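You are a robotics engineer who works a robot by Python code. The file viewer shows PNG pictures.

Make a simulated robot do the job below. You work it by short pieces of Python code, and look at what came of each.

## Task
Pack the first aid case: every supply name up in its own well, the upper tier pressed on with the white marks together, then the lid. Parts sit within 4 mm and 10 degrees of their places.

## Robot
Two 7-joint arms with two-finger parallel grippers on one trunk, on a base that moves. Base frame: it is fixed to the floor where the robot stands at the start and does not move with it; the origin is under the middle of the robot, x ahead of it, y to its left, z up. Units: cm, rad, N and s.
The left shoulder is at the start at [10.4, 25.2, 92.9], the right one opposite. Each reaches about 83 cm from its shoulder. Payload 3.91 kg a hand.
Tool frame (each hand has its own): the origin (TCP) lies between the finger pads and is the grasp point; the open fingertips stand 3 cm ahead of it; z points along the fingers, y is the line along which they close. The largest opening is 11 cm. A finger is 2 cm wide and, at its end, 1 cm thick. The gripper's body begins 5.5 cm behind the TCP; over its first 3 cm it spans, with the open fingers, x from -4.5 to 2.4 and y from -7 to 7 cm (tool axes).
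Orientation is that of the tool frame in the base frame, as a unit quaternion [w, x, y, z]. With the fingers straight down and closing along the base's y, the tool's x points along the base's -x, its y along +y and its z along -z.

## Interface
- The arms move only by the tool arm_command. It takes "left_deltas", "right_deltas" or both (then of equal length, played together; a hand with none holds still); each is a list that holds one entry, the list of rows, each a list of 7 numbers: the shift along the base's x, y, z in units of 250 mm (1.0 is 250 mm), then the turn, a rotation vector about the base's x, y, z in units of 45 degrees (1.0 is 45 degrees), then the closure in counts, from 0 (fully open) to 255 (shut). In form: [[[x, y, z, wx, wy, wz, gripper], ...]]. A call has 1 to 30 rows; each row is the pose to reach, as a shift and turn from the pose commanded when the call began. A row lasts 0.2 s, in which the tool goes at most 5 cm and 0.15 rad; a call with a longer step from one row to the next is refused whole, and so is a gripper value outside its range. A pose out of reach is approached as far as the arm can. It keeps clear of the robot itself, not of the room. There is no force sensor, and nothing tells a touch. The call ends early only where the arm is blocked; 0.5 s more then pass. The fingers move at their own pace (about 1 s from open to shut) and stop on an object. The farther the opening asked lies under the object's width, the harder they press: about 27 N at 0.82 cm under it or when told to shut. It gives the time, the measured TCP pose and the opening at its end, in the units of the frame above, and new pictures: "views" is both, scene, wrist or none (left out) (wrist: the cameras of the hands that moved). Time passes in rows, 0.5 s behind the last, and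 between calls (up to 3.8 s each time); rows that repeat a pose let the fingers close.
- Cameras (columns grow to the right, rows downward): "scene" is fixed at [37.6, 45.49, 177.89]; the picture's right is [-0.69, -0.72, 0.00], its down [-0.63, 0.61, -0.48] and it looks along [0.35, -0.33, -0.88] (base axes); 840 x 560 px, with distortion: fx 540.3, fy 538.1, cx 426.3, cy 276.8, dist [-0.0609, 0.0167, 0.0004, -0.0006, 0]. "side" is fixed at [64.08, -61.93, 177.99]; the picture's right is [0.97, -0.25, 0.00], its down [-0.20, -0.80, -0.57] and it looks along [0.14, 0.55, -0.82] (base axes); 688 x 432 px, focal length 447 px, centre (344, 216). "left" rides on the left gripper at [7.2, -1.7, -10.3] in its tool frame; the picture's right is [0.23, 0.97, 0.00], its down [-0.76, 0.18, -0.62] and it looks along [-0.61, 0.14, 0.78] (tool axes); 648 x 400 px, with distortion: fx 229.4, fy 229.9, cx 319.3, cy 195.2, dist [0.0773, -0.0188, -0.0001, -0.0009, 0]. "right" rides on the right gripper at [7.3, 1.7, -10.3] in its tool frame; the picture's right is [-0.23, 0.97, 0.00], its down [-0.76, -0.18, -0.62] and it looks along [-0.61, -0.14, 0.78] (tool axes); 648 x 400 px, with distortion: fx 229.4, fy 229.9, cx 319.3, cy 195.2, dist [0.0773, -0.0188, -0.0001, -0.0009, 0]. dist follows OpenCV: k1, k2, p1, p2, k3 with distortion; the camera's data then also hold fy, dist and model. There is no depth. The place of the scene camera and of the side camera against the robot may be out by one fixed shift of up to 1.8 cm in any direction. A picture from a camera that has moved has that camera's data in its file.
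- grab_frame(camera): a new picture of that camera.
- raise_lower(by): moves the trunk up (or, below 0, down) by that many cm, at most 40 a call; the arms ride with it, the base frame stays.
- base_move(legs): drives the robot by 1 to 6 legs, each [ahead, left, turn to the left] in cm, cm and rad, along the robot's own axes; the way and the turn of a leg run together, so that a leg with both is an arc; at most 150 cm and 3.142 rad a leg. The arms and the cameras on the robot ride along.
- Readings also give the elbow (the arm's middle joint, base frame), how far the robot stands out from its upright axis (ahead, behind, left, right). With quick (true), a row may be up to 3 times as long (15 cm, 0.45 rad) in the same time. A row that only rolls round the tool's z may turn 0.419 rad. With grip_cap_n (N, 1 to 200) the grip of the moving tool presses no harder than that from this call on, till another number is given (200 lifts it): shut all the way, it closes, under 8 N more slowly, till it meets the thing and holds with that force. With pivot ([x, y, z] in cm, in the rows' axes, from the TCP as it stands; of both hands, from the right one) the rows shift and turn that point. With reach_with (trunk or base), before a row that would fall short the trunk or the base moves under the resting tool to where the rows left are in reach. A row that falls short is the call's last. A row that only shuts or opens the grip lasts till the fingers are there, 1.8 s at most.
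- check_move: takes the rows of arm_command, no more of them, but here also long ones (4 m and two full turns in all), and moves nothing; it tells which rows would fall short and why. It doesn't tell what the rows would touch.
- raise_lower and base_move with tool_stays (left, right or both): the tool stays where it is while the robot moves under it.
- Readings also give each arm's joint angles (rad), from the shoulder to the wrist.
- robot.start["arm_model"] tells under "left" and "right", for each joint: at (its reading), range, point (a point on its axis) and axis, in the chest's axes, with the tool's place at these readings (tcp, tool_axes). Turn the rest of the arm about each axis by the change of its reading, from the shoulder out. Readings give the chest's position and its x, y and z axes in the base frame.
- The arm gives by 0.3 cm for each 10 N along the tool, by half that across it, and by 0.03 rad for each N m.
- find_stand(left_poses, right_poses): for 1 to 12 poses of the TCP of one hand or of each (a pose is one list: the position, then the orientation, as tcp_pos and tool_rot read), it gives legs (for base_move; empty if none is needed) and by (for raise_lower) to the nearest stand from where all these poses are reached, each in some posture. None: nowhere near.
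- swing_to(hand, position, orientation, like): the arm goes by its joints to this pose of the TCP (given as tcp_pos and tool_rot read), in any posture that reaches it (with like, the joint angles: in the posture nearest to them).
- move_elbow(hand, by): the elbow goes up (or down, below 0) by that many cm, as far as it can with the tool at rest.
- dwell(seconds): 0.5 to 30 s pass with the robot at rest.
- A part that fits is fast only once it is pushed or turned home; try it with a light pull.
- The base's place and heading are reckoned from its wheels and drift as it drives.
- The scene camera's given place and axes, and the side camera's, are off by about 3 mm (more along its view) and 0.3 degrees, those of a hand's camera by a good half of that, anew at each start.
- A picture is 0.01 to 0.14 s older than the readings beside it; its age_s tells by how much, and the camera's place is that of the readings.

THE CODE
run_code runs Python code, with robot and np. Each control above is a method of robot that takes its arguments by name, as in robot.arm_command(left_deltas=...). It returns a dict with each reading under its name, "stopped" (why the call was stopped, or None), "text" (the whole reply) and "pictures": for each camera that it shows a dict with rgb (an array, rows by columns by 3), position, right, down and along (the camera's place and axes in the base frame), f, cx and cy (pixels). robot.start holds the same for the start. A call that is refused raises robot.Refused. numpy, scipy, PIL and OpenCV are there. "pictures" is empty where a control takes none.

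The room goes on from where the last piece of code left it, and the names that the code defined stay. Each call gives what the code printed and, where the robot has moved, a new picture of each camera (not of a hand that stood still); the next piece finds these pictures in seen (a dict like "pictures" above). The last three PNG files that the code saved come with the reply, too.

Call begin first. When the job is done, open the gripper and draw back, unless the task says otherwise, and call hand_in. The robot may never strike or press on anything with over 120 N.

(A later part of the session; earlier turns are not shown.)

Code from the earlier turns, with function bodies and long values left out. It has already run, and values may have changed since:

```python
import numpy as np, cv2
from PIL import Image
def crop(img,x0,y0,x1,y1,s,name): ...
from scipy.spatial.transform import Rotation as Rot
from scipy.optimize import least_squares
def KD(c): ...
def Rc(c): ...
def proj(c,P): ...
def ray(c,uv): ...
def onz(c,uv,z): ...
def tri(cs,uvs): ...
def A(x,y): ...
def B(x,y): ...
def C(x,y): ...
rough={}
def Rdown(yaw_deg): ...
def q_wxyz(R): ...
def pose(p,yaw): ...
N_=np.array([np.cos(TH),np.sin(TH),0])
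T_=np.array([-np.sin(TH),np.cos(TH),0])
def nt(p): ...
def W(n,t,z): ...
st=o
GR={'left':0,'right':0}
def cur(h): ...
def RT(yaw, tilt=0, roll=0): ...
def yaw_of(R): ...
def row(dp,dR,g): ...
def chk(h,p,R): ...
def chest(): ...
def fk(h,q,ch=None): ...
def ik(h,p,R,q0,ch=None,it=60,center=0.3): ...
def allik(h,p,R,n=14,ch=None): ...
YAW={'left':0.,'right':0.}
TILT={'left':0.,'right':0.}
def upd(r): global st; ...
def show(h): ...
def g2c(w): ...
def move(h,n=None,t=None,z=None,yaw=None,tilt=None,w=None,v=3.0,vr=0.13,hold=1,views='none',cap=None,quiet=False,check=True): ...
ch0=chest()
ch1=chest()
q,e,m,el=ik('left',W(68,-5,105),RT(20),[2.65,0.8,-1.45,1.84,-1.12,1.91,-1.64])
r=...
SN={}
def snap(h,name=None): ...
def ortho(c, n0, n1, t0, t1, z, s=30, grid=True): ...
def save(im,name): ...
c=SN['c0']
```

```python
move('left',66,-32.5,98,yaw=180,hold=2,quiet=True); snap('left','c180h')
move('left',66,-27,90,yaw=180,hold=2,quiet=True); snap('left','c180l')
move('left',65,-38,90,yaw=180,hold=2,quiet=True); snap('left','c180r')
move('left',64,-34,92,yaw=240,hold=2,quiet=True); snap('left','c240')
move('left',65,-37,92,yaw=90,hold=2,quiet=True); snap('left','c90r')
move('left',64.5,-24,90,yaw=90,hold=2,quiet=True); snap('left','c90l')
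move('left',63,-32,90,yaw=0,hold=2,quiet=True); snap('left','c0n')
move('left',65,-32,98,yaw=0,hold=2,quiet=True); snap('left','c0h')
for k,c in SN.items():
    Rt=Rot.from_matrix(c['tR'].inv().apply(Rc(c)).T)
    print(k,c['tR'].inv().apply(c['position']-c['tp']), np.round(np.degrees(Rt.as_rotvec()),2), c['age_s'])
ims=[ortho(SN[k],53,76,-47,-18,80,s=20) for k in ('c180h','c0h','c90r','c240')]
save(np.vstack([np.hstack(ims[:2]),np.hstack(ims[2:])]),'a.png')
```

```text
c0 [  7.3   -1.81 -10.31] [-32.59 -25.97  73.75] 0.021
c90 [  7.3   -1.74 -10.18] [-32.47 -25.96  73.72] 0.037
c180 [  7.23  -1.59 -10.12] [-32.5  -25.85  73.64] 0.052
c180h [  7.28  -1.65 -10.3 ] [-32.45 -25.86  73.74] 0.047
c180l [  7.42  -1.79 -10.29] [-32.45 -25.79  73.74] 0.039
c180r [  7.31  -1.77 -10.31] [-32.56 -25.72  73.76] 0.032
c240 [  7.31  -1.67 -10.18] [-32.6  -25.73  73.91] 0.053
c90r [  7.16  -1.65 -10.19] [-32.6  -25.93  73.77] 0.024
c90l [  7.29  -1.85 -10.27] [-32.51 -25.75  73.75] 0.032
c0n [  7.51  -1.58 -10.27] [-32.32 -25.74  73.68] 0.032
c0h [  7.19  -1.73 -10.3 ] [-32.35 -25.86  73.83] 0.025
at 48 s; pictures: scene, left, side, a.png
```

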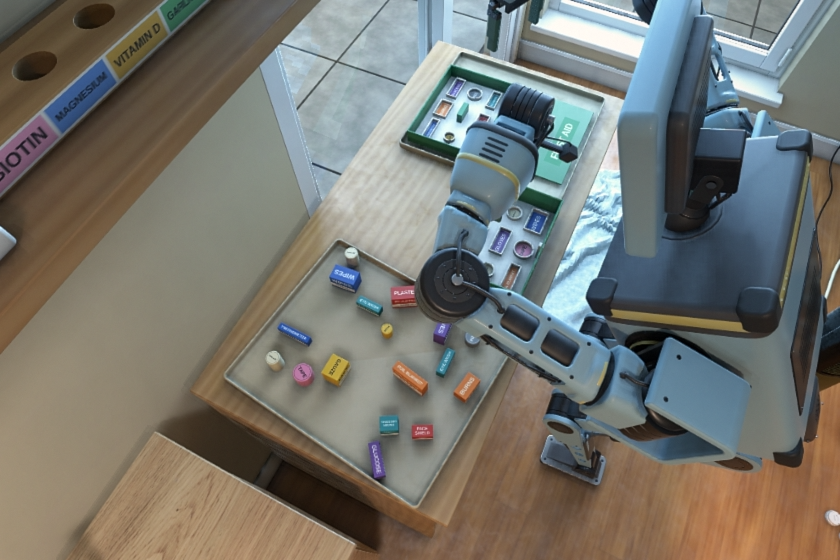

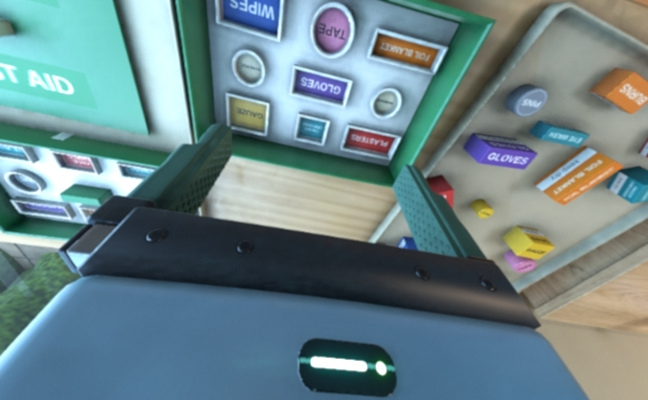

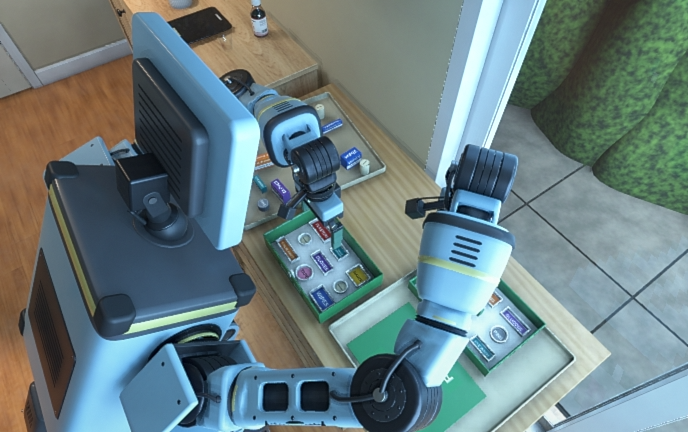

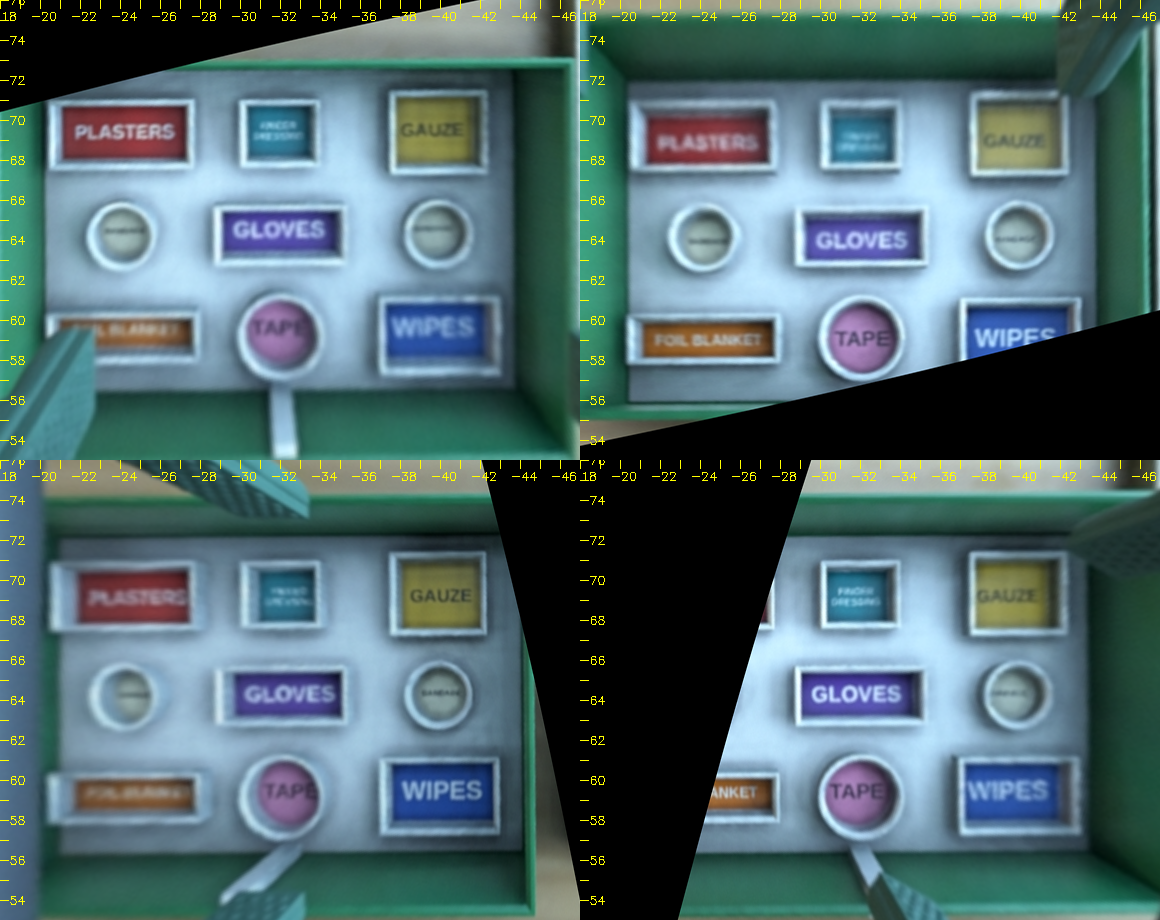

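```python
def gmask(h):
    m=np.ones((400,648),np.uint8)
    if h=='left': poly=[(0,400),(0,330),(55,250),(88,200),(128,190),(180,140),(222,118),(238,125),(236,160),(205,210),(400,240),(388,185),(408,158),(425,170),(490,250),(545,315),(648,400)]
    else: poly=[(0,400),(80,320),(130,250),(150,240),(195,185),(228,155),(248,185),(228,235),(435,200),(405,150),(412,112),(435,115),(470,138),(525,188),(570,205),(590,265),(648,320),(648,400)]
    cv2.fillPoly(m,[np.array(poly,np.int32)],0); m[:2]=0;m[:,:2]=0;m[:,-2:]=0
    return m
GM={h:gmask(h) for h in ('left','right')}
def patch(c,n,t,z,hn,ht,s=25):
    ns=n+hn-np.arange(int(round(2*hn*s))+1)/s; ts=t+ht-np.arange(int(round(2*ht*s))+1)/s
    Tt,Nn=np.meshgrid(ts,ns); Pw=Nn.reshape(-1,1)*N_+Tt.reshape(-1,1)*T_+np.array([0,0,z])
    q=(Pw-c['position'])@Rc(c).T
    if (q[:,2]<1).any() or (np.hypot(q[:,0],q[:,1])>1.6*q[:,2]).any(): return None
    uv=proj(c,Pw).reshape(len(ns),len(ts),2).astype(np.float32)
    ok=cv2.remap(GM[c['h']],uv[...,0],uv[...,1],cv2.INTER_NEAREST)
    if ok.min()==0: return None
    g=cv2.remap(c['rgb'].astype(np.float32).mean(2),uv[...,0],uv[...,1],cv2.INTER_CUBIC)
    return g
def match(ref,c,n,t,z,hn,ht,sr=0.5,s=25):
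    g=patch(c,n,t,z,hn+sr,ht+sr,s)
    if g is None: return None
    f=lambda a: cv2.GaussianBlur(a,(0,0),1.2)
    r=cv2.matchTemplate(f(g),f(ref),cv2.TM_CCOEFF_NORMED); y,x=np.unravel_index(r.argmax(),r.shape)
    if x in (0,r.shape[1]-1) or y in (0,r.shape[0]-1): return None
    dx=0.5*(r[y,x-1]-r[y,x+1])/(r[y,x-1]-2*r[y,x]+r[y,x+1]); dy=0.5*(r[y-1,x]-r[y+1,x])/(r[y-1,x]-2*r[y,x]+r[y+1,x])
    dn=-((y+dy)-(r.shape[0]-1)/2)/s; dt=-((x+dx)-(r.shape[1]-1)/2)/s
    return proj(c,W(n+dn,t+dt,z))[0],r.max()
lab={'plast':(69.2,-24.4,.6,2.2),'gauze':(69.2,-39.7,.6,1.4),'gloves':(64.3,-32,.6,2.0),'wipes':(59.3,-39.8,.6,1.7),'tape':(59.2,-32,.6,1.1),'foil':(59.2,-24.4,.44,2.4),'fing':(69.2,-32,.6,.8)}
def collect(feats,keys,z,sr=0.48,thr=0.8):
    obs=[]
    for name,(n,t,hn,ht) in feats.items():
        hn=round(hn*25)/25; ht=round(ht*25)/25
        cand=[(np.linalg.norm((SN[k]['position']-W(n,t,z))*[1.5,1.5,1]),k) for k in keys if patch(SN[k],n,t,z,hn+sr,ht+sr) is not None]
        if not cand: continue
        k0=min(cand)[1]; ref=patch(SN[k0],n,t,z,hn,ht)
        for _,k in cand:
            m=match(ref,SN[k],n,t,z,hn,ht,sr)
            if m and m[1]>thr: obs.append((name,k,m[0],m[1]))
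    return obs
keys=list(SN)
obs=collect(lab,keys,78.9)
def corr(c,x):
    # x: shift (cm, camera axes) and turn (rad, camera axes)
    d=dict(c); R=c['R0']; d['position']=c['pos0']+R.T@x[:3]; R2=Rot.from_rotvec(x[3:6]).as_matrix().T@R
    d['right'],d['down'],d['along']=R2; return d
def BA(obs,init,fit=True,x0=np.zeros(6),verbose=True):
    names=sorted({o[0] for o in obs})
    def res(v):
        x=v[:6] if fit else x0; cs={k:corr(SN[k],x) for k in {o[1] for o in obs}}
        r=[proj(cs[k],v[6+3*names.index(nm):9+3*names.index(nm)])[0]-uv for nm,k,uv,sc in obs]
        return np.r_[np.ravel(r),v[:3]/0.2*0.5,v[3:6]/0.004*0.5]
    v0=np.r_[x0,np.ravel([init[nm] for nm in names])]
    s=least_squares(res,v0,loss='soft_l1',f_scale=0.7); r=res(s.x)[:-6].reshape(-1,2)
    if verbose:
        print('rms',np.sqrt((r**2).mean()),'x',np.round(s.x[:3],3),np.round(np.degrees(s.x[3:6]),3))
        for k in sorted({o[1] for o in obs}): 
            rr=r[[o[1]==k for o in obs]]; print('  ',k,len(rr),rr.mean(0),rr.std(0))
    return s.x[:6],{nm:nt(s.x[6+3*i:9+3*i])[0] for i,nm in enumerate(names)}
init={k:W(v[0],v[1],78.9) for k,v in lab.items()}
x,pts=BA(obs,init,False); print(pts)
x,pts=BA(obs,init,True); print(pts)
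```

```text
rms 0.7163311614528314 x [0. 0. 0.] [0. 0. 0.]
   c0 4 [ 1.33 -0.28] [0.14 0.13]
   c0h 6 [ 0.65 -0.26] [0.19 0.15]
   c0n 5 [-0.46  0.78] [0.14 0.27]
   c180 5 [ 0.02 -1.28] [0.57 0.34]
   c180h 6 [-0.21 -0.1 ] [0.17 0.3 ]
   c180l 5 [0.88 1.02] [0.26 0.31]
   c180r 4 [-0.36  0.07] [0.07 0.11]
   c240 5 [-0.37 -0.77] [0.19 0.33]
   c90 5 [ 0.07 -0.19] [0.28 0.39]
   c90l 2 [ 1.29 -1.72] [0.65 0.26]
   c90r 7 [ 0.04 -0.44] [0.27 0.19]
{'fing': array([ 69.19, -31.97,  78.88]), 'foil': array([ 59.11, -24.59,  78.97]), 'gauze': array([ 69.19, -39.66,  78.97]), 'gloves': array([ 64.3 , -31.93,  78.92]), 'plast': array([ 69.18, -24.45,  78.87]), 'tape': array([ 59.27, -32.02,  78.89]), 'wipes': array([ 59.33, -39.83,  78.9 ])}
rms 0.5113445119305768 x [-0.01 -0.06 -0.03] [ 0.16 -0.03  0.24]
   c0 4 [0.79 0.29] [0.07 0.15]
   c0h 6 [0.35 0.13] [0.17 0.2 ]
   c0n 5 [-0.47  0.47] [0.23 0.13]
   c180 5 [-0.34 -0.68] [0.37 0.18]
   c180h 6 [-0.26  0.26] [0.1  0.16]
   c180l 5 [0.08 0.37] [0.2  0.18]
   c180r 4 [0.48 0.44] [0.28 0.15]
   c240 5 [-0.58 -0.38] [0.11 0.28]
   c90 5 [-0.22  0.16] [0.21 0.26]
   c90l 2 [ 0.79 -0.76] [0.27 0.29]
   c90r 7 [ 0.11 -0.95] [0.23 0.23]
{'fing': array([ 69.27, -31.97,  78.46]), 'foil': array([ 59.03, -24.47,  78.55]), 'gauze': array([ 69.24, -39.79,  78.57]), 'gloves': array([ 64.28, -31.92,  78.47]), 'plast': array([ 69.25, -24.39,  78.45]), 'tape': array([ 59.18, -32.02,  78.46]), 'wipes': array([ 59.25, -39.91,  78.51])}
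at 48 s; pictures: none, as the robot has not moved
```

```python
CMD={h:cur(h) for h in ('left','right')}
RES={'left':[],'right':[]}
ALPHA=0.0
def move(h,n=None,t=None,z=None,yaw=None,tilt=None,w=None,v=3.0,vr=0.13,hold=1,views='none',cap=None,quiet=False,check=True,alpha=None,tol=1.0,Rx=None):
    p0,R0=CMD[h]; c=nt(p0)[0]
    tg=W(c[0] if n is None else n,c[1] if t is None else t,c[2] if z is None else z)
    y0=YAW[h]; t0=TILT[h]; y1=y0 if yaw is None else yaw; t1=t0 if tilt is None else tilt
    if w is not None: GR[h]=g2c(w)
    dist=np.linalg.norm(tg-p0); ang=np.radians(np.hypot(y1-y0,t1-t0))
    k=int(max(1,np.ceil(max(dist/v,ang/vr)*1.25)))
    u=np.arange(1,k+1)/k
    a=0.2; s=np.where(u<a,u*u/(2*a*(1-a)),np.where(u>1-a,1-(1-u)**2/(2*a*(1-a)),(u-a/2)/(1-a)))
    E=(R0*RT(y0,t0).inv()).as_rotvec(); E1=np.zeros(3) if Rx is None else np.array(Rx)
    poses=[(p0+(tg-p0)*si,Rot.from_rotvec(E*(1-si)+E1*si)*RT(y0+(y1-y0)*si,t0+(t1-t0)*si)) for si in s]
    ss=list(s)+[1.]*hold
    poses+= [poses[-1]]*hold
    pb,Rb=p0,R0; i=0; r=None
    while i<len(poses):
        ch=poses[i:i+22] if len(poses)-i>28 else poses[i:]
        while np.radians(abs(y1-y0))*(ss[i+len(ch)-1]-(ss[i-1] if i else 0))>2.9: ch=ch[:-1]
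        rows=[row(p-pb,R*Rb.inv(),GR[h]) for p,R in ch]
        if check and (dist>3 or ang>0.1):
            cm=robot.check_move(**{h+'_deltas':[rows]})
            if 'every row is in reach' not in cm['text']:
                raise RuntimeError('check: '+cm['text'][:400])
        i+=len(ch)
        kw={h+'_deltas':[rows]}
        if cap is not None: kw['grip_cap_n']=cap
        r=upd(robot.arm_command(**kw)); pb,Rb=ch[-1]; CMD[h]=(pb,Rb)
        YAW[h]=y0+(y1-y0)*ss[i-1]; TILT[h]=t0+(t1-t0)*ss[i-1]
        e=np.linalg.norm(cur(h)[0]-pb); ea=(cur(h)[1]*Rb.inv()).magnitude()
        if r.get('stopped') or e>tol or ea>0.06:
            YAW[h]+=(yaw_of(cur(h)[1])-YAW[h]+180)%360-180; CMD[h]=cur(h)
            show(h); raise RuntimeError('move fell short %.2f %.3f '%(e,ea)+r['text'][:300])
    dp=cur(h)[0]-pb; dr=(cur(h)[1]*Rb.inv()).as_rotvec()
    RES[h].append((nt(pb)[0],y1,nt(dp)[0],np.degrees(nt(dr)[0])))
    al=ALPHA if alpha is None else alpha
    if al: CMD[h]=(pb+al*dp,Rot.from_rotvec(al*dr)*Rb)
    if not quiet: print(h,'cmd',nt(pb)[0],'yaw %.1f'%y1,'res',nt(dp)[0],np.degrees(nt(dr)[0]),'w',st[h+'_gripper_width'],'q',st[h+'_joint angles'])
    return r
def snap(h,name=None):
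    c=dict(robot.grab_frame(camera=h)['pictures'][h]); p,R=cur(h)
    c['tp']=p; c['tR']=R; c['h']=h; c['w']=st[h+'_gripper_width']; c['q']=st[h+'_joint angles']; c['cp'],c['cR']=CMD[h]
    c['pos0']=c['position'].copy(); c['R0']=Rc(c)
    if name: SN[name]=c
    return c
mp={'left':np.mean([c['tR'].inv().apply(c['pos0']-c['tp']) for c in SN.values()],0)}
mR={'left':Rot.from_matrix([c['tR'].inv().apply(c['R0']).T for c in SN.values()]).mean()}
def camres(c):
    h=c['h']; R=Rot.from_matrix(c['R0'].T)*mR[h].inv(); p=c['pos0']-R.apply(mp[h])
    return nt(p-c['cp'])[0],np.degrees(nt((R*c['cR'].inv()).as_rotvec())[0])
for i,(n,t,z,yaw) in enumerate([(66,-31,95,0),(66,-28,92,0),(69,-10,94,0),(66,-6,93,0),(70,12,93,0),(87,8,93,10),(87,-9,93,10),(82,-9,93,180),(82,8,93,180),(63,10,93,180),(62,-7,93,180)]):
    move('left',n,t,z,yaw=yaw,hold=2); c=snap('left','t%d'%i); print('     cam res',*camres(c))
```

```text
left cmd [ 66. -31.  95.] yaw 0.0 res [ 0.04 -0.01  0.03] [-0.13 -0.09 -0.25] w 10.99 q [2.353, 0.133, -1.407, 1.676, -1.374, 1.733, -1.555]
     cam res [ 0.09 -0.07  0.03] [-0.03 -0.13 -0.4 ]
left cmd [ 66. -28.  92.] yaw 0.0 res [-0.14 -0.02  0.33] [-0.13 -0.09 -0.25] w 10.99 q [2.302, 0.227, -1.433, 1.791, -1.414, 1.703, -1.546]
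     cam res [-0.02  0.1   0.3 ] [-0.07 -0.04 -0.25]
left cmd [ 69. -10.  94.] yaw 0.0 res [-0.12  0.1   0.22] [-0.13 -0.09 -0.36] w 10.99 q [2.314, 0.731, -1.396, 1.972, -1.367, 1.772, -1.859]
     cam res [-0.05 -0.01  0.01] [-0.07 -0.01 -0.27]
left cmd [66. -6. 93.] yaw 0.0 res [-0.09  0.14  0.09] [-0.13 -0.09 -0.25] w 10.99 q [2.286, 0.888, -1.375, 2.121, -1.36, 1.77, -1.869]
     cam res [-0.04  0.05 -0.03] [-0.16 -0.08 -0.31]
left cmd [70. 12. 93.] yaw 0.0 res [ 0.09 -0.03  0.16] [-0.13 -0.09 -0.25] w 10.99 q [2.276, 1.229, -1.367, 1.885, -1.443, 1.838, -2.452]
     cam res [-0.02 -0.12  0.12] [-0.14 -0.03 -0.42]
left cmd [87.  8. 93.] yaw 10.0 res [ 0.   -0.14  0.14] [-0.1   0.12 -0.15] w 10.99 q [2.286, 0.703, -1.422, 1.1, -1.593, 1.805, -2.553]
     cam res [-0.03 -0.12  0.23] [-0.02  0.14 -0.24]
left cmd [87. -9. 93.] yaw 10.0 res [ 0.05 -0.04  0.16] [-0.11  0.01 -0.15] w 10.99 q [2.274, 0.415, -1.403, 1.115, -1.58, 1.796, -2.246]
     cam res [0.03 0.   0.11] [-0.09  0.2  -0.23]
left cmd [82. -9. 93.] yaw 180.0 res [0.08 0.12 0.21] [ 0.07 -0.25 -0.36] w 10.99 q [2.3, 0.546, -1.433, 1.415, -1.503, 1.782, 0.894]
     cam res [-0.    0.01  0.14] [ 0.01 -0.2  -0.44]
left cmd [82.  8. 93.] yaw 180.0 res [0.07 0.13 0.07] [ 0.09 -0.13 -0.47] w 10.99 q [2.283, 0.862, -1.407, 1.396, -1.548, 1.819, 0.552]
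     cam res [ 0.    0.06 -0.09] [-0.1  -0.23 -0.47]
left cmd [63. 10. 93.] yaw 180.0 res [-0.01 -0.07  0.19] [ 0.09 -0.13 -0.47] w 10.99 q [2.248, 1.356, -1.3, 2.162, -1.368, 1.84, 0.845]
     cam res [-0.05 -0.14  0.25] [ 0.01 -0.22 -0.43]
left cmd [62. -7. 93.] yaw 180.0 res [-0.    0.15 -0.04] [ 0.09 -0.13 -0.47] w 10.99 q [2.297, 0.901, -1.37, 2.255, -1.323, 1.751, 1.395]
     cam res [-0.02  0.08  0.01] [ 0.04 -0.22 -0.49]
at 72 s; pictures: scene, left, side
```

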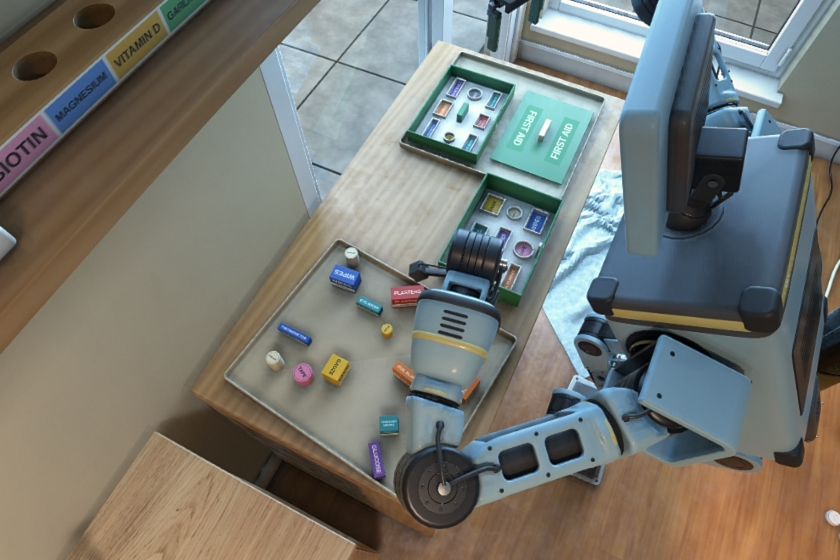

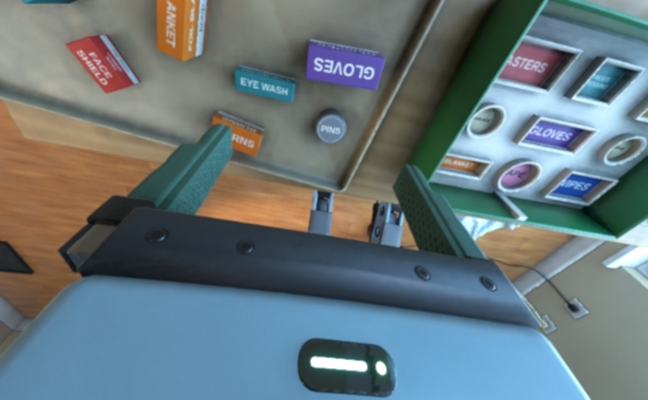

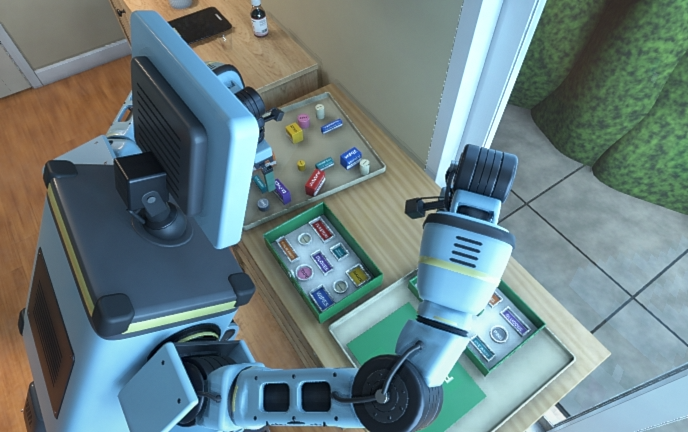

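```python
mp={'left':np.mean([c['tR'].inv().apply(c['pos0']-c['tp']) for c in SN.values()],0)}
mR={'left':Rot.from_matrix([c['tR'].inv().apply(c['R0']).T for c in SN.values()]).mean()}
print(mp,np.std([c['tR'].inv().apply(c['pos0']-c['tp']) for c in SN.values()],0))
for c in SN.values(): c['rawp']=c['pos0'].copy(); c['rawR']=c['R0'].copy()
def blend(c,wp,wr):
    h=c['h']; Rcam=Rot.from_matrix(c['rawR'].T); Rt=c['tR']*mR[h]
    R=Rot.from_rotvec(wr*(Rt*Rcam.inv()).as_rotvec())*Rcam; Rtool=R*mR[h].inv()
    c['pos0']=(1-wp)*c['rawp']+wp*(c['tp']+Rtool.apply(mp[h])); c['R0']=R.as_matrix().T
    c['bR']=Rtool; c['bp']=c['pos0']-Rtool.apply(mp[h])
keys=[k for k in SN if k[0]=='c']+['t0','t1','t10']
obs=collect(lab,keys,78.9)
import io,contextlib
for wp,wr in [(0,0),(1,0),(.5,0),(0,1),(1,1),(.5,1),(.5,.5)]:
    for c in SN.values(): blend(c,wp,wr)
    b=io.StringIO()
    with contextlib.redirect_stdout(b): x,pts=BA(obs,init,True)
    print(wp,wr,b.getvalue().split('\n')[0],pts['gloves'])
ims=[ortho(SN[k],52,98,-20,24,81.5,s=14) for k in ('t3','t4','t7','t8')]
save(np.vstack([np.hstack(ims[:2]),np.hstack(ims[2:])]),'a.png')
```

```text
{'left': array([  7.28,  -1.71, -10.23])} [0.08 0.08 0.08]
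0 0 rms 0.5879290005889342 x [ 0.01 -0.06 -0.04] [ 0.14 -0.01  0.04] [ 64.29 -31.91  78.51]
1 0 rms 0.5274467264930933 x [ 0.02 -0.33 -0.18] [-0.56  0.06 -0.12] [ 64.27 -31.91  78.54]
0.5 0 rms 0.3718187562999895 x [ 0.02 -0.18 -0.12] [-0.2   0.03 -0.05] [ 64.28 -31.91  78.56]
0 1 rms 0.5798489535250502 x [ 0.02 -0.08 -0.05] [ 0.1  -0.05 -0.04] [ 64.28 -31.91  78.48]
1 1 rms 0.6001258209783479 x [ 0.04 -0.28 -0.21] [-0.52  0.01 -0.19] [ 64.26 -31.91  78.55]
0.5 1 rms 0.43588443776499636 x [ 0.04 -0.18 -0.14] [-0.22 -0.01 -0.12] [ 64.27 -31.91  78.53]
0.5 0.5 rms 0.37815264709540464 x [ 0.03 -0.2  -0.11] [-0.22  0.01 -0.08] [ 64.28 -31.91  78.53]
at 72 s; pictures: a.png
```

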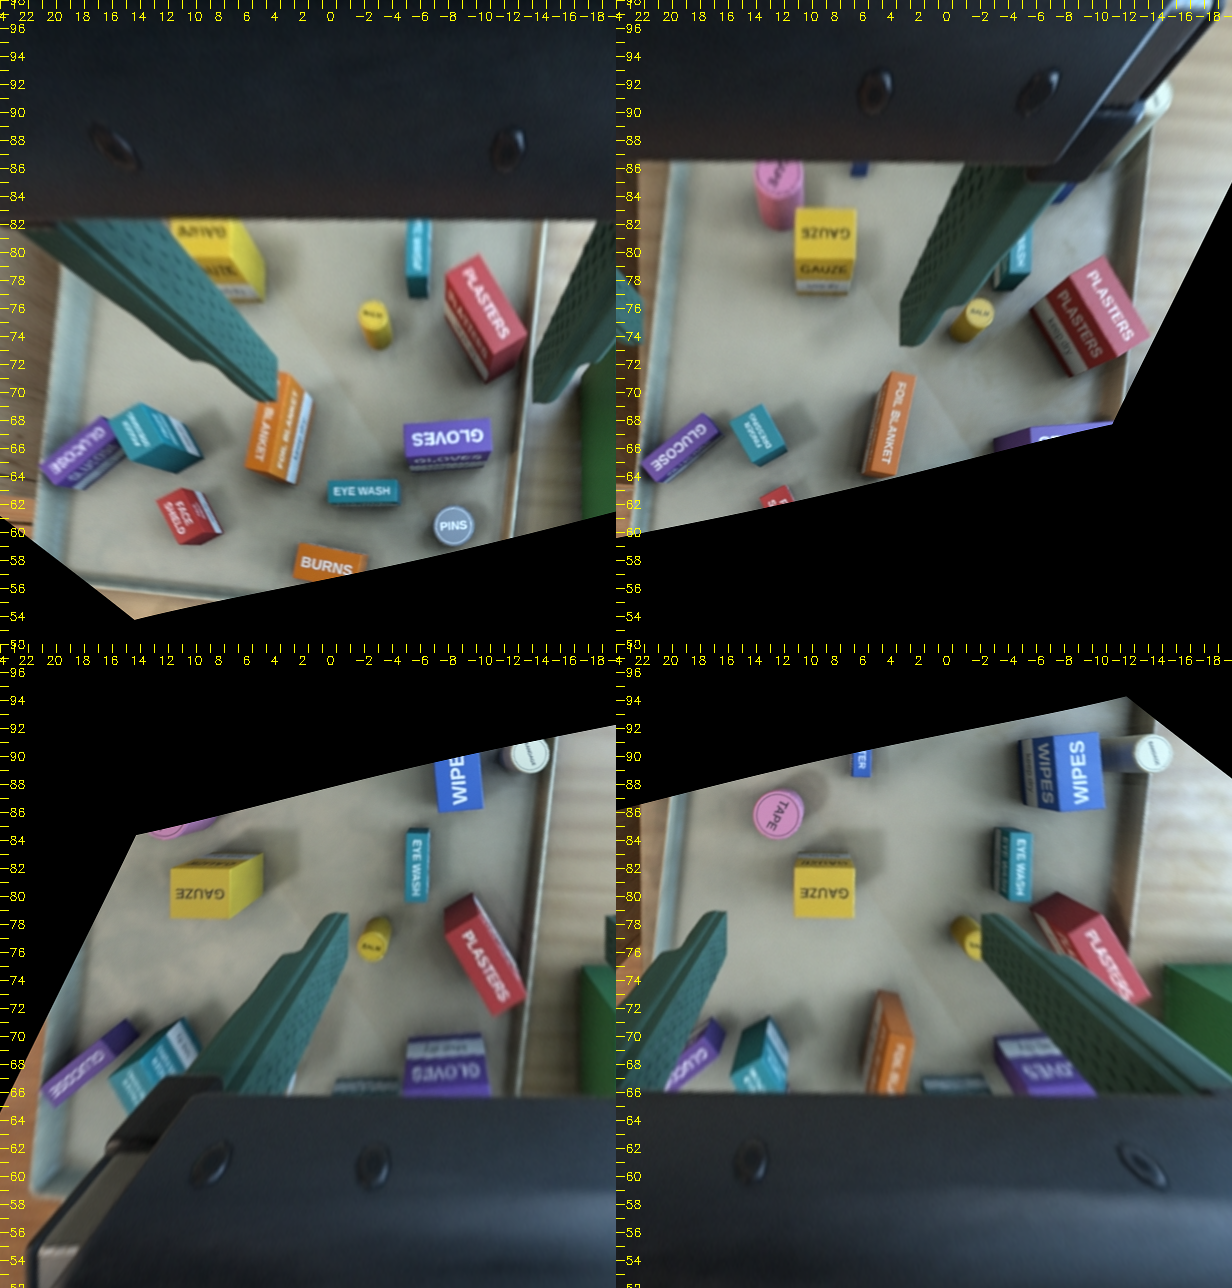

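```python
for c in SN.values(): blend(c,.5,.25)
x,pts=BA(obs,init,True,verbose=False); XC={'left':x,'right':np.zeros(6)}; print(x,pts)
def finish(c):
    d=corr(c,XC[c['h']]); c.update(d); return c
for c in SN.values(): finish(c)
def snap(h,name=None):
    c=dict(robot.grab_frame(camera=h)['pictures'][h]); p,R=cur(h)
    c['tp']=p; c['tR']=R; c['h']=h; c['w']=st[h+'_gripper_width']; c['q']=st[h+'_joint angles']; c['cp'],c['cR']=CMD[h]
    c['rawp']=c['position'].copy(); c['rawR']=Rc(c); c['pos0']=c['rawp'].copy(); c['R0']=c['rawR'].copy()
    if h in mp: blend(c,.5,.25)
    finish(c)
    if name: SN[name]=c
    return c
def LW(m,u,v,z):
    # local coords: u along text direction (at ang=0 it is -t), v = text up (+n)
    a=np.radians(m['a']); U=-T_*np.cos(a)+N_*np.sin(a); V=N_*np.cos(a)+T_*np.sin(a)
    u,v,z=np.broadcast_arrays(np.atleast_1d(u),np.atleast_1d(v),np.atleast_1d(z))
    return W(m['n'],m['t'],0)+u[:,None]*U+v[:,None]*V+z[:,None]*np.array([0,0,1.])
def ring(m,L,Wd,z,k=10):
    if m['s']=='c':
        a=np.arange(4*k)*2*np.pi/(4*k); r=L/2; e=0.02
        return LW(m,r*np.cos(a),r*np.sin(a),z),LW(m,r*np.cos(a+e),r*np.sin(a+e),z)
    s=np.linspace(-.8,.8,k); o=np.ones(k); e=0.02
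    u=np.r_[s,s,o,-o]*L/2; v=np.r_[o,-o,s,s]*Wd/2
    du=np.r_[o,o,0*o,0*o]*e; dv=np.r_[0*o,0*o,o,o]*e
    return LW(m,u,v,z),LW(m,u+du,v+dv,z)
def edges(m,c):
    if m.get('rim'):
        a,b=ring(m,m['L'],m['W'],m['z']); a2,b2=ring(m,m['L']-2*m['rim'],m['W']-2*m['rim'],m['z'])
        return np.r_[a,a2],np.r_[b,b2]
    a,b=ring(m,m['L'],m['W'],m['z'])
    zs=m['z']-np.linspace(.3,m.get('side',1.6),5); cam=c['position']; ctr=W(m['n'],m['t'],0)
    if m['s']=='c':
        d=(cam-ctr)[:2]; D=np.linalg.norm(d); r=m['L']/2
        if D>r*1.5:
            ph=np.arctan2(d[1],d[0]); 
            for sg in (1,-1):
                an=ph+sg*np.arccos(r/D); p=ctr+r*np.array([np.cos(an),np.sin(an),0])+zs[:,None]*[0,0,1.]
                a=np.r_[a,p]; b=np.r_[b,p-[0,0,.02]]
    else:
        if 'sil' not in m: m['sil']={}
        key=id(c)
        if key not in m['sil']:
            cs=[(1,1),(1,-1),(-1,-1),(-1,1)]; an=np.radians(m['a']); U=-T_*np.cos(an)+N_*np.sin(an); V=N_*np.cos(an)+T_*np.sin(an)
            cu=(cam-ctr)@U; cv=(cam-ctr)@V
            m['sil'][key]=[(su,sv) for su,sv in cs if (su*cu>m['L']/2)!=(sv*cv>m['W']/2) and max(su*cu-m['L']/2,sv*cv-m['W']/2)>2]
        for su,sv in m['sil'][key]:
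            p=LW(m,su*m['L']/2,sv*m['W']/2,zs); a=np.r_[a,p]; b=np.r_[b,p-[0,0,.02]]
    return a,b
from scipy.ndimage import map_coordinates
def search(c,uv,nr,R,mask=None,pol=None):
    if 'fl' not in c: c['fl']=cv2.GaussianBlur(c['rgb'].astype(np.float32),(0,0),0.5)
    s=np.arange(-R-.5,R+.51,.25); xy=uv[:,None,:]+s[None,:,None]*nr[:,None,:]
    I=np.stack([map_coordinates(c['fl'][...,k],[xy[...,1],xy[...,0]],order=1,mode='nearest') for k in range(3)],-1)
    G=I[:,4:]-I[:,:-4]; g=np.linalg.norm(G,axis=2) if pol is None else np.maximum(G.mean(2)*pol[:,None],0)*1.7; ss=s[2:-2]
    gw=g*np.exp(-.5*(ss/(R*0.9))**2); i=gw.argmax(1); ar=np.arange(len(uv))
    wgt=np.maximum(g-0.6*g[ar,i][:,None],0)*(np.abs(ss[None]-ss[i][:,None])<=1.01)
    off=(wgt*ss).sum(1)/(wgt.sum(1)+1e-9); stg=g[ar,i]
    M=GM[c['h']] if mask is None else mask
    ins=(uv[:,0]>3)&(uv[:,0]<644)&(uv[:,1]>3)&(uv[:,1]<396)
    ok=ins&(M[np.clip(uv[:,1].astype(int),0,399),np.clip(uv[:,0].astype(int),0,647)]>0)&(i>0)&(i<g.shape[1]-1)&(stg>5)
    return off,np.minimum(stg/25,1)*ok
def fit(m,cs,free=('n','t','a','L','W','z'),Rs=(4,3,2,1.5,1.5),mask=None):
    m=dict(m); m.pop('sil',None)
    free=[f for f in free if not(m['s']=='c' and f in('a','W'))]
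    cs=[c for c in cs if ((W(m['n'],m['t'],m['z'])-c['position'])@Rc(c)[2])>0.55*np.linalg.norm(W(m['n'],m['t'],m['z'])-c['position'])]
    for R in Rs:
        data=[]
        for c in cs:
            a,b=edges(m,c); uv=proj(c,a); d=proj(c,b)-uv; d/=np.linalg.norm(d,axis=1,keepdims=True); nr=np.c_[-d[:,1],d[:,0]]
            pol=None
            if m.get('rim'):
                out=np.sign(((uv-proj(c,W(m['n'],m['t'],m['z'])))*nr).sum(1)); pol=np.r_[-out[:len(out)//2],out[len(out)//2:]]
            off,w=search(c,uv,nr,R,mask,pol); data.append((c,uv+off[:,None]*nr,nr,w))
        v0=np.array([m[f] for f in free],float)
        def res(v):
            for f,x in zip(free,v): m[f]=x
            r=[]
            for c,tg,nr,w in data:
                a=edges(m,c)[0]
                if len(a)!=len(tg): r.append(np.zeros(len(tg))); continue
                r.append(((proj(c,a)-tg)*nr).sum(1)*w)
            return np.r_[np.concatenate(r),(v-v0)*0.3]
        s=least_squares(res,v0,loss='cauchy',f_scale=0.5); r=res(s.x)
    wt=sum((d[3]>0).sum() for d in data); m['rms']=float(np.sqrt((r**2).sum()/max(wt,1))); m['cnt']=int(wt); m.pop('sil',None)
    if m['s']=='c': m['W']=m['L']
    return m
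def fm(m): return ' '.join('%s=%.2f'%(k,m[k]) for k in ('n','t','a','L','W','z','rim','rms','cnt') if k in m)
def overlay(m,c,size=200,z=None,span=None):
    z=m['z'] if z is None else z; h=(span or max(m['L'],m['W'])/2+1.2); s=size/(2*h)
    im=ortho(c,m['n']-h,m['n']+h+1e-6,m['t']-h,m['t']+h+1e-6,z,s=s,grid=False); im=np.ascontiguousarray(im[:size,:size])
    a=ring(m,m['L'],m['W'],z,k=7)[0]
    if m.get('rim'): a=np.r_[a,ring(m,m['L']-2*m['rim'],m['W']-2*m['rim'],z,k=7)[0]]
    for p in nt(a): cv2.circle(im,(int(round(((m['t']+h-p[1])*s-.5)*16)),int(round(((m['n']+h-p[0])*s-.5)*16))),16,(255,0,0) if m.get('rim') else (0,255,0),-1,cv2.LINE_AA,4)
    out=np.zeros((size,size,3),np.uint8); out[:im.shape[0],:im.shape[1]]=im
    return out
def grid(ims,nc):
    ims=list(ims)+[np.zeros_like(ims[0])]*((-len(ims))%nc)
    return np.vstack([np.hstack(ims[i:i+nc]) for i in range(0,len(ims),nc)])
WL={'plast':('b',69.25,-24.3,7.1,3.4),'fing':('b',69.27,-31.97,3.9,3.4),'gauze':('b',69.24,-39.8,4.8,4.1),'bandL':('c',64.25,-24.15,3.4,3.4),'gloves':('b',64.28,-31.92,6.5,3.0),'bandR':('c',64.25,-39.85,3.4,3.4),'foil':('b',59.05,-24.3,7.3,2.6),'tape':('c',59.18,-32.02,4.2,4.2),'wipes':('b',59.25,-39.9,5.9,3.8)}
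cs=[SN[k] for k in keys if k!='t10']
WELL={}
for k,v in WL.items():
    m=dict(s=v[0],n=v[1],t=v[2],a=0.,L=v[3],W=v[4],z=79.7,rim=0.3)
    WELL[k]=fit(m,cs,free=('n','t','a','L','W','z','rim'),Rs=(2.5,2,1.5,1.5)); print(k,fm(WELL[k]))
save(grid([overlay(m,SN['c90r'] if m['t']<-30 else SN['c90l'],260) for m in WELL.values()],3),'a.png')
```

```text
[ 0.02 -0.19 -0.11 -0.    0.   -0.  ] {'fing': array([ 69.25, -31.96,  78.55]), 'foil': array([ 59.06, -24.53,  78.66]), 'gauze': array([ 69.27, -39.77,  78.57]), 'gloves': array([ 64.28, -31.91,  78.54]), 'plast': array([ 69.19, -24.39,  78.53]), 'tape': array([ 59.21, -32.05,  78.58]), 'wipes': array([ 59.33, -39.94,  78.61])}
plast n=69.30 t=-24.08 a=0.42 L=7.08 W=3.59 z=79.41 rim=0.34 rms=0.52 cnt=745.00
fing n=69.36 t=-32.01 a=0.38 L=4.14 W=3.49 z=79.43 rim=0.33 rms=0.44 cnt=946.00
gauze n=69.43 t=-40.06 a=0.41 L=5.00 W=4.30 z=79.41 rim=0.33 rms=0.40 cnt=788.00
bandL n=64.12 t=-23.96 a=0.00 L=3.53 W=3.53 z=79.45 rim=0.35 rms=0.49 cnt=959.00
gloves n=64.18 t=-32.04 a=0.40 L=6.81 W=3.10 z=79.44 rim=0.34 rms=0.42 cnt=987.00
bandR n=64.24 t=-40.07 a=0.00 L=3.50 W=3.50 z=79.44 rim=0.34 rms=0.45 cnt=861.00
foil n=58.94 t=-24.20 a=0.43 L=7.42 W=2.60 z=79.40 rim=0.34 rms=0.52 cnt=775.00
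tape n=59.00 t=-32.07 a=0.00 L=4.41 W=4.41 z=79.45 rim=0.36 rms=0.45 cnt=854.00
wipes n=59.07 t=-40.12 a=0.55 L=6.18 W=4.00 z=79.48 rim=0.35 rms=0.32 cnt=594.00
at 72 s; pictures: a.png
```

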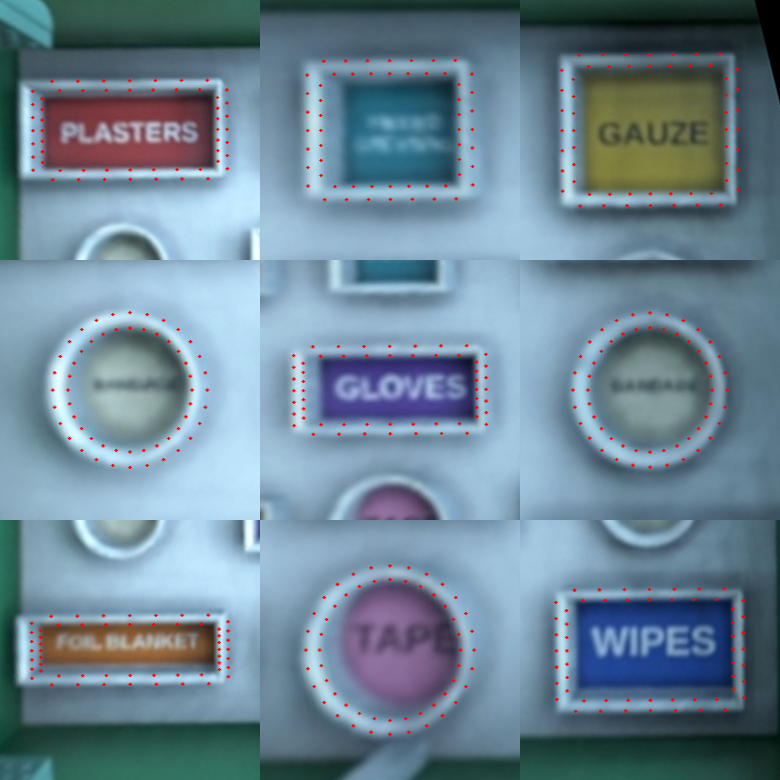

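```python
_edges0=edges
def fit_rim(m,cs,Rs=(2.5,2,1.5,1.2),free=('n','t','a','L','W','z','rim')):
    m=dict(m); free=[f for f in free if not(m['s']=='c' and f in('a','W'))]
    ctr=W(m['n'],m['t'],m['z'])
    cs=[c for c in cs if ((ctr-c['position'])@Rc(c)[2])>0.6*np.linalg.norm(ctr-c['position'])]
    for R in Rs:
        data=[]
        for c in cs:
            a,b=_edges0(m,c); uv=proj(c,a); d=proj(c,b)-uv; d/=np.linalg.norm(d,axis=1,keepdims=True); nr=np.c_[-d[:,1],d[:,0]]
            k=len(a)//2; out=np.sign(((uv-proj(c,ctr))*nr).sum(1)); pol=np.r_[-out[:k],out[k:]]
            d3=b-a; n3=np.cross(d3,[0,0,1.]); n3/=np.linalg.norm(n3,axis=1,keepdims=True); n3*=np.sign(((a-ctr)*n3).sum(1))[:,None]
            f=((c['position']-a)*n3).sum(1); use=np.r_[f[:k]<-0.5,f[k:]>0.5]
            off,w=search(c,uv,nr,R,None,pol); data.append((c,uv+off[:,None]*nr,nr,w*use))
        v0=np.array([m[f] for f in free],float)
        def res(v):
            for f,x in zip(free,v): m[f]=x
            return np.r_[np.concatenate([((proj(c,_edges0(m,c)[0])-tg)*nr).sum(1)*w for c,tg,nr,w in data]),(v-v0)*0.3]
        s=least_squares(res,v0,loss='cauchy',f_scale=0.5); r=res(s.x)
    wt=sum((d[3]>0).sum() for d in data); m['rms']=float(np.sqrt((r**2).sum()/max(wt,1))); m['cnt']=int(wt)
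    if m['s']=='c': m['W']=m['L']
    return m
W2={}
for k,v in WL.items():
    m=dict(s=v[0],n=v[1],t=v[2],a=0.4,L=v[3],W=v[4],z=79.8,rim=0.3)
    W2[k]=fit_rim(m,cs); print(k,fm(W2[k]))
a=cv2.resize(SN['c90l']['rgb'][20:170,230:430],None,fx=5,fy=5,interpolation=cv2.INTER_CUBIC)
save(np.vstack([a,np.hstack([overlay(W2[k],SN['c90l'],333) for k in ('plast','bandL','foil')]+[np.zeros((333,1,3),np.uint8)])]),'a.png')
```

```text
plast n=69.31 t=-23.91 a=0.39 L=7.40 W=3.57 z=79.47 rim=0.31 rms=0.33 cnt=413.00
fing n=69.37 t=-32.00 a=0.45 L=4.12 W=3.47 z=79.49 rim=0.29 rms=0.34 cnt=443.00
gauze n=69.43 t=-40.07 a=0.37 L=5.02 W=4.31 z=79.43 rim=0.32 rms=0.34 cnt=392.00
bandL n=64.12 t=-23.95 a=0.40 L=3.51 W=3.51 z=79.51 rim=0.30 rms=0.35 cnt=470.00
gloves n=64.17 t=-32.03 a=0.38 L=6.84 W=3.15 z=79.40 rim=0.35 rms=0.33 cnt=488.00
bandR n=64.24 t=-40.08 a=0.40 L=3.50 W=3.50 z=79.48 rim=0.31 rms=0.38 cnt=412.00
foil n=58.93 t=-23.98 a=0.54 L=7.85 W=2.60 z=79.44 rim=0.34 rms=0.36 cnt=436.00
tape n=59.00 t=-32.07 a=0.40 L=4.41 W=4.41 z=79.51 rim=0.32 rms=0.33 cnt=404.00
wipes n=59.07 t=-40.12 a=0.54 L=6.13 W=3.95 z=79.58 rim=0.29 rms=0.26 cnt=296.00
at 72 s; pictures: a.png
```

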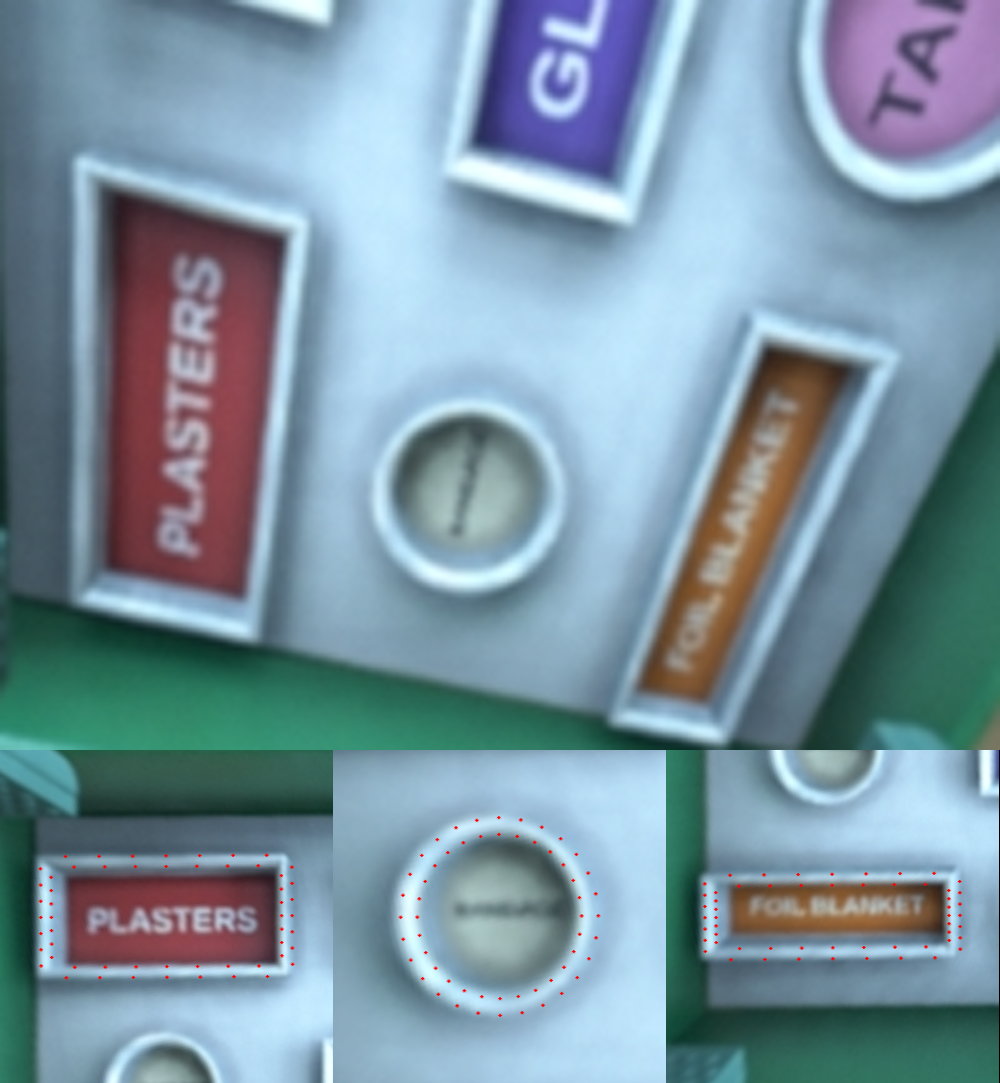

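```python
CASE=dict(n=64.18,t=-32.03,a=0.42)
for k,(u,v) in {'plast':(-1,1),'fing':(0,1),'gauze':(1,1),'bandL':(-1,0),'gloves':(0,0),'bandR':(1,0),'foil':(-1,-1),'tape':(0,-1),'wipes':(1,-1)}.items():
    p=nt(LW(CASE,u*8.06,v*5.18,79.5))[0]; m=dict(W2[k]); print(k,p[0]-m['n'],p[1]-m['t']); m.update(n=p[0],t=p[1],a=0.42,z=79.5); WELL[k]=m
IT0={'wipes':('b',5.2,3.0,92),'band1':('c',2.5,2.5,0),'plast':('b',6.4,2.6,-60),'gloves':('b',5.8,2.2,182),'pins':('c',2.9,2.9,0),'eye1':('b',5.1,1.7,-92),'eye2':('b',5.1,1.7,0),'balm':('c',1.9,1.9,0),'burns':('b',5,2.6,-8),'foil':('b',6.8,1.6,-100),'tria':('b',3.2,2.5,-62),'face':('b',3.5,2.2,-65),'gluc':('b',6,1.9,-140),'gauze':('b',4.1,3.4,180),'tape':('c',3.5,3.5,0),'band2':('c',2.5,2.5,0),'therm':('b',6.5,1.3,90)}
tk=[SN['t%d'%i] for i in range(2,11)]
IT={}
def bestview(m,cs):
    p=W(m['n'],m['t'],m['z']); sc=[]
    for c in cs:
        q=(p-c['position'])@Rc(c).T
        if q[2]<0.6*np.linalg.norm(q): sc.append(1e3); continue
        uv=proj(c,ring(m,m['L']+.5,m['W']+.5,m['z'])[0]).astype(int)
        ok=(uv[:,0]>0)&(uv[:,0]<648)&(uv[:,1]>0)&(uv[:,1]<400); ok&=GM[c['h']][np.clip(uv[:,1],0,399),np.clip(uv[:,0],0,647)]>0
        sc.append(np.linalg.norm(q)+50*(1-ok.mean()))
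    return cs[int(np.argmin(sc))]
for k,v in IT0.items():
    p=nt(rough[k])[0]+[-.3,.55,-.85]
    m=dict(s=v[0],n=p[0],t=p[1],z=p[2],L=v[1],W=v[2],a=float(v[3]))
    m=fit(m,tk,free=('n','t','a','z'),Rs=(6,5,4,3)); IT[k]=fit(m,tk,Rs=(3,2,1.5,1.5)); print(k,fm(IT[k]))
save(grid([overlay(m,bestview(m,tk),215) for m in IT.values()],6),'a.png')
```

```text
plast -0.01078668401784455 -0.021924572402397757
fing -0.008532752732961058 0.003520892241716922
gauze -0.010677126145552052 0.015206982264970748
bandL -0.0018510354922085526 -0.020840265288487814
gloves 0.005578835310146246 -0.000712610033410499
bandR -0.0005591796010691041 -0.01318069568628033
foil 0.006138813869156934 -0.02339271169682533
tape 0.004573507269832078 -0.0025048898690513965
wipes -0.015240911260100631 -0.008719963574513656
wipes n=89.05 t=-8.64 a=95.12 L=5.39 W=3.18 z=81.98 rms=0.36 cnt=160.00
band1 n=90.34 t=-13.63 a=0.00 L=2.66 W=2.66 z=82.15 rms=0.49 cnt=193.00
plast n=75.65 t=-10.57 a=-59.25 L=6.57 W=2.76 z=82.22 rms=0.33 cnt=236.00
gloves n=66.25 t=-7.94 a=184.02 L=5.97 W=2.25 z=82.56 rms=0.36 cnt=220.00
pins n=60.43 t=-8.45 a=0.00 L=2.98 W=2.98 z=80.35 rms=0.42 cnt=163.00
eye1 n=81.83 t=-5.66 a=-91.04 L=5.17 W=1.68 z=80.38 rms=0.35 cnt=254.00
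eye2 n=62.97 t=-1.60 a=0.91 L=5.22 W=1.64 z=80.52 rms=0.25 cnt=190.00
balm n=76.05 t=-2.38 a=0.00 L=2.15 W=2.15 z=80.65 rms=0.37 cnt=237.00
burns n=57.32 t=1.01 a=-10.44 L=4.85 W=2.67 z=80.51 rms=0.25 cnt=100.00
foil n=67.30 t=3.94 a=-101.27 L=6.94 W=1.63 z=82.47 rms=0.50 cnt=186.00
tria n=66.89 t=13.84 a=-60.36 L=3.28 W=2.85 z=82.00 rms=0.51 cnt=231.00
face n=61.10 t=12.10 a=-62.62 L=3.76 W=2.20 z=80.45 rms=0.45 cnt=212.00
gluc n=65.85 t=19.62 a=-141.26 L=5.97 W=1.84 z=80.71 rms=0.52 cnt=213.00
gauze n=80.64 t=9.18 a=179.10 L=4.18 W=3.45 z=82.23 rms=0.30 cnt=247.00
tape n=85.88 t=12.52 a=0.00 L=3.55 W=3.55 z=81.18 rms=0.40 cnt=193.00
band2 n=92.08 t=12.78 a=0.00 L=2.73 W=2.73 z=82.17 rms=0.33 cnt=73.00
therm n=91.79 t=6.19 a=89.24 L=6.38 W=1.47 z=80.24 rms=0.32 cnt=78.00
at 72 s; pictures: a.png
```

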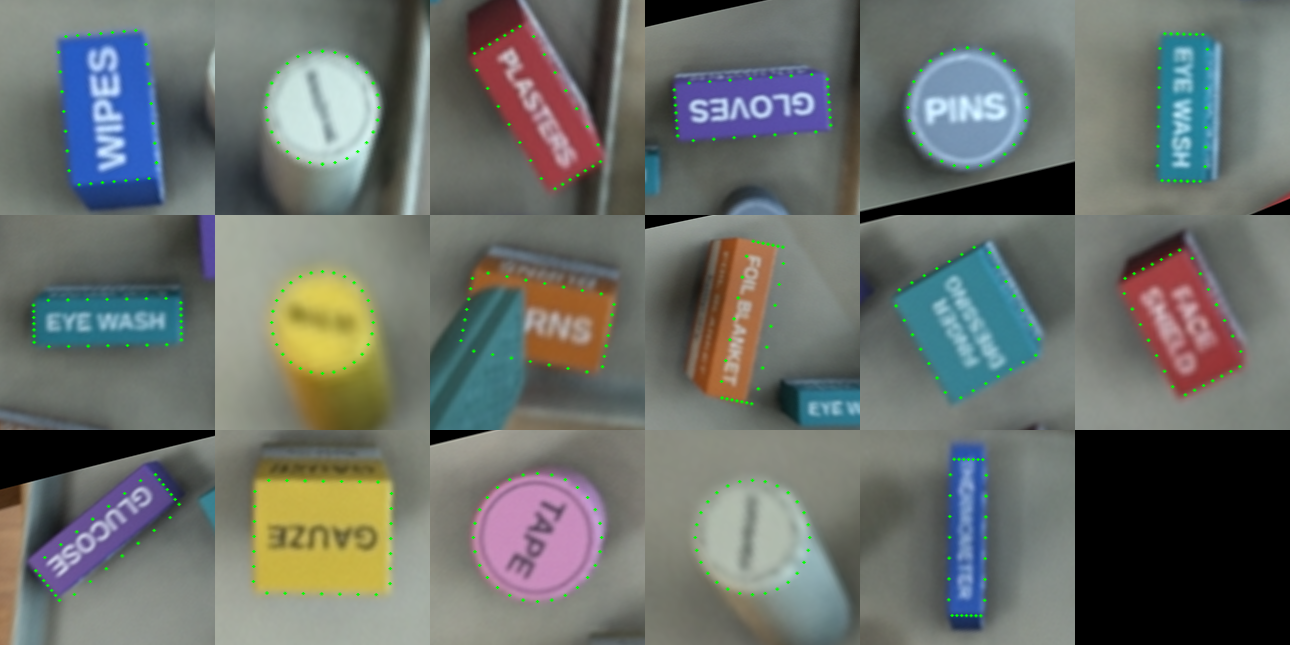

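```python
IT['tria']['a']=119.6; IT['therm']['a']=-90.8
def toolcam(c):
    # camera expressed in the tool frame
    R=c['bR'].inv(); d=dict(c); d['position']=R.apply(c['position']-c['bp']); d['right'],d['down'],d['along']=R.apply(Rc(c)); return d
def fingerview(c,x=1.0,s=60,y0=-8.5,y1=8.5):
    d=toolcam(c); ys=y0+np.arange(int((y1-y0)*s))/s; zs=-5+np.arange(int(9*s))/s
    Y,Z=np.meshgrid(ys,zs); uv=proj(d,np.c_[np.full(Y.size,x),Y.ravel(),Z.ravel()]).reshape(*Y.shape,2).astype(np.float32)
    im=cv2.remap(c['rgb'],uv[...,0],uv[...,1],cv2.INTER_CUBIC)
    for y in np.arange(y0,y1,1.0):
        for z in range(-5,5): cv2.circle(im,(int((y-y0)*s),int((z+5)*s)),2,(255,0,0) if (abs(abs(y)-5.5)<.01 and z==3) else (255,255,0),-1)
    return im
m=fit(dict(s='b',n=64.18,t=-32.03,a=.42,L=25.2,W=17.6,z=83.3,side=.4),cs,Rs=(5,4,3,2)); print(fm(m))
save(fingerview(SN['t7']),'a.png')
save(np.hstack([ortho(SN[k],53,76,-47,-17,83.3,s=22) for k in ('c180h','c0h')]),'b.png')
```

```text
n=64.10 t=-31.99 a=0.40 L=25.31 W=17.73 z=83.45 rms=0.52 cnt=290.00
at 72 s; pictures: a.png, b.png
```

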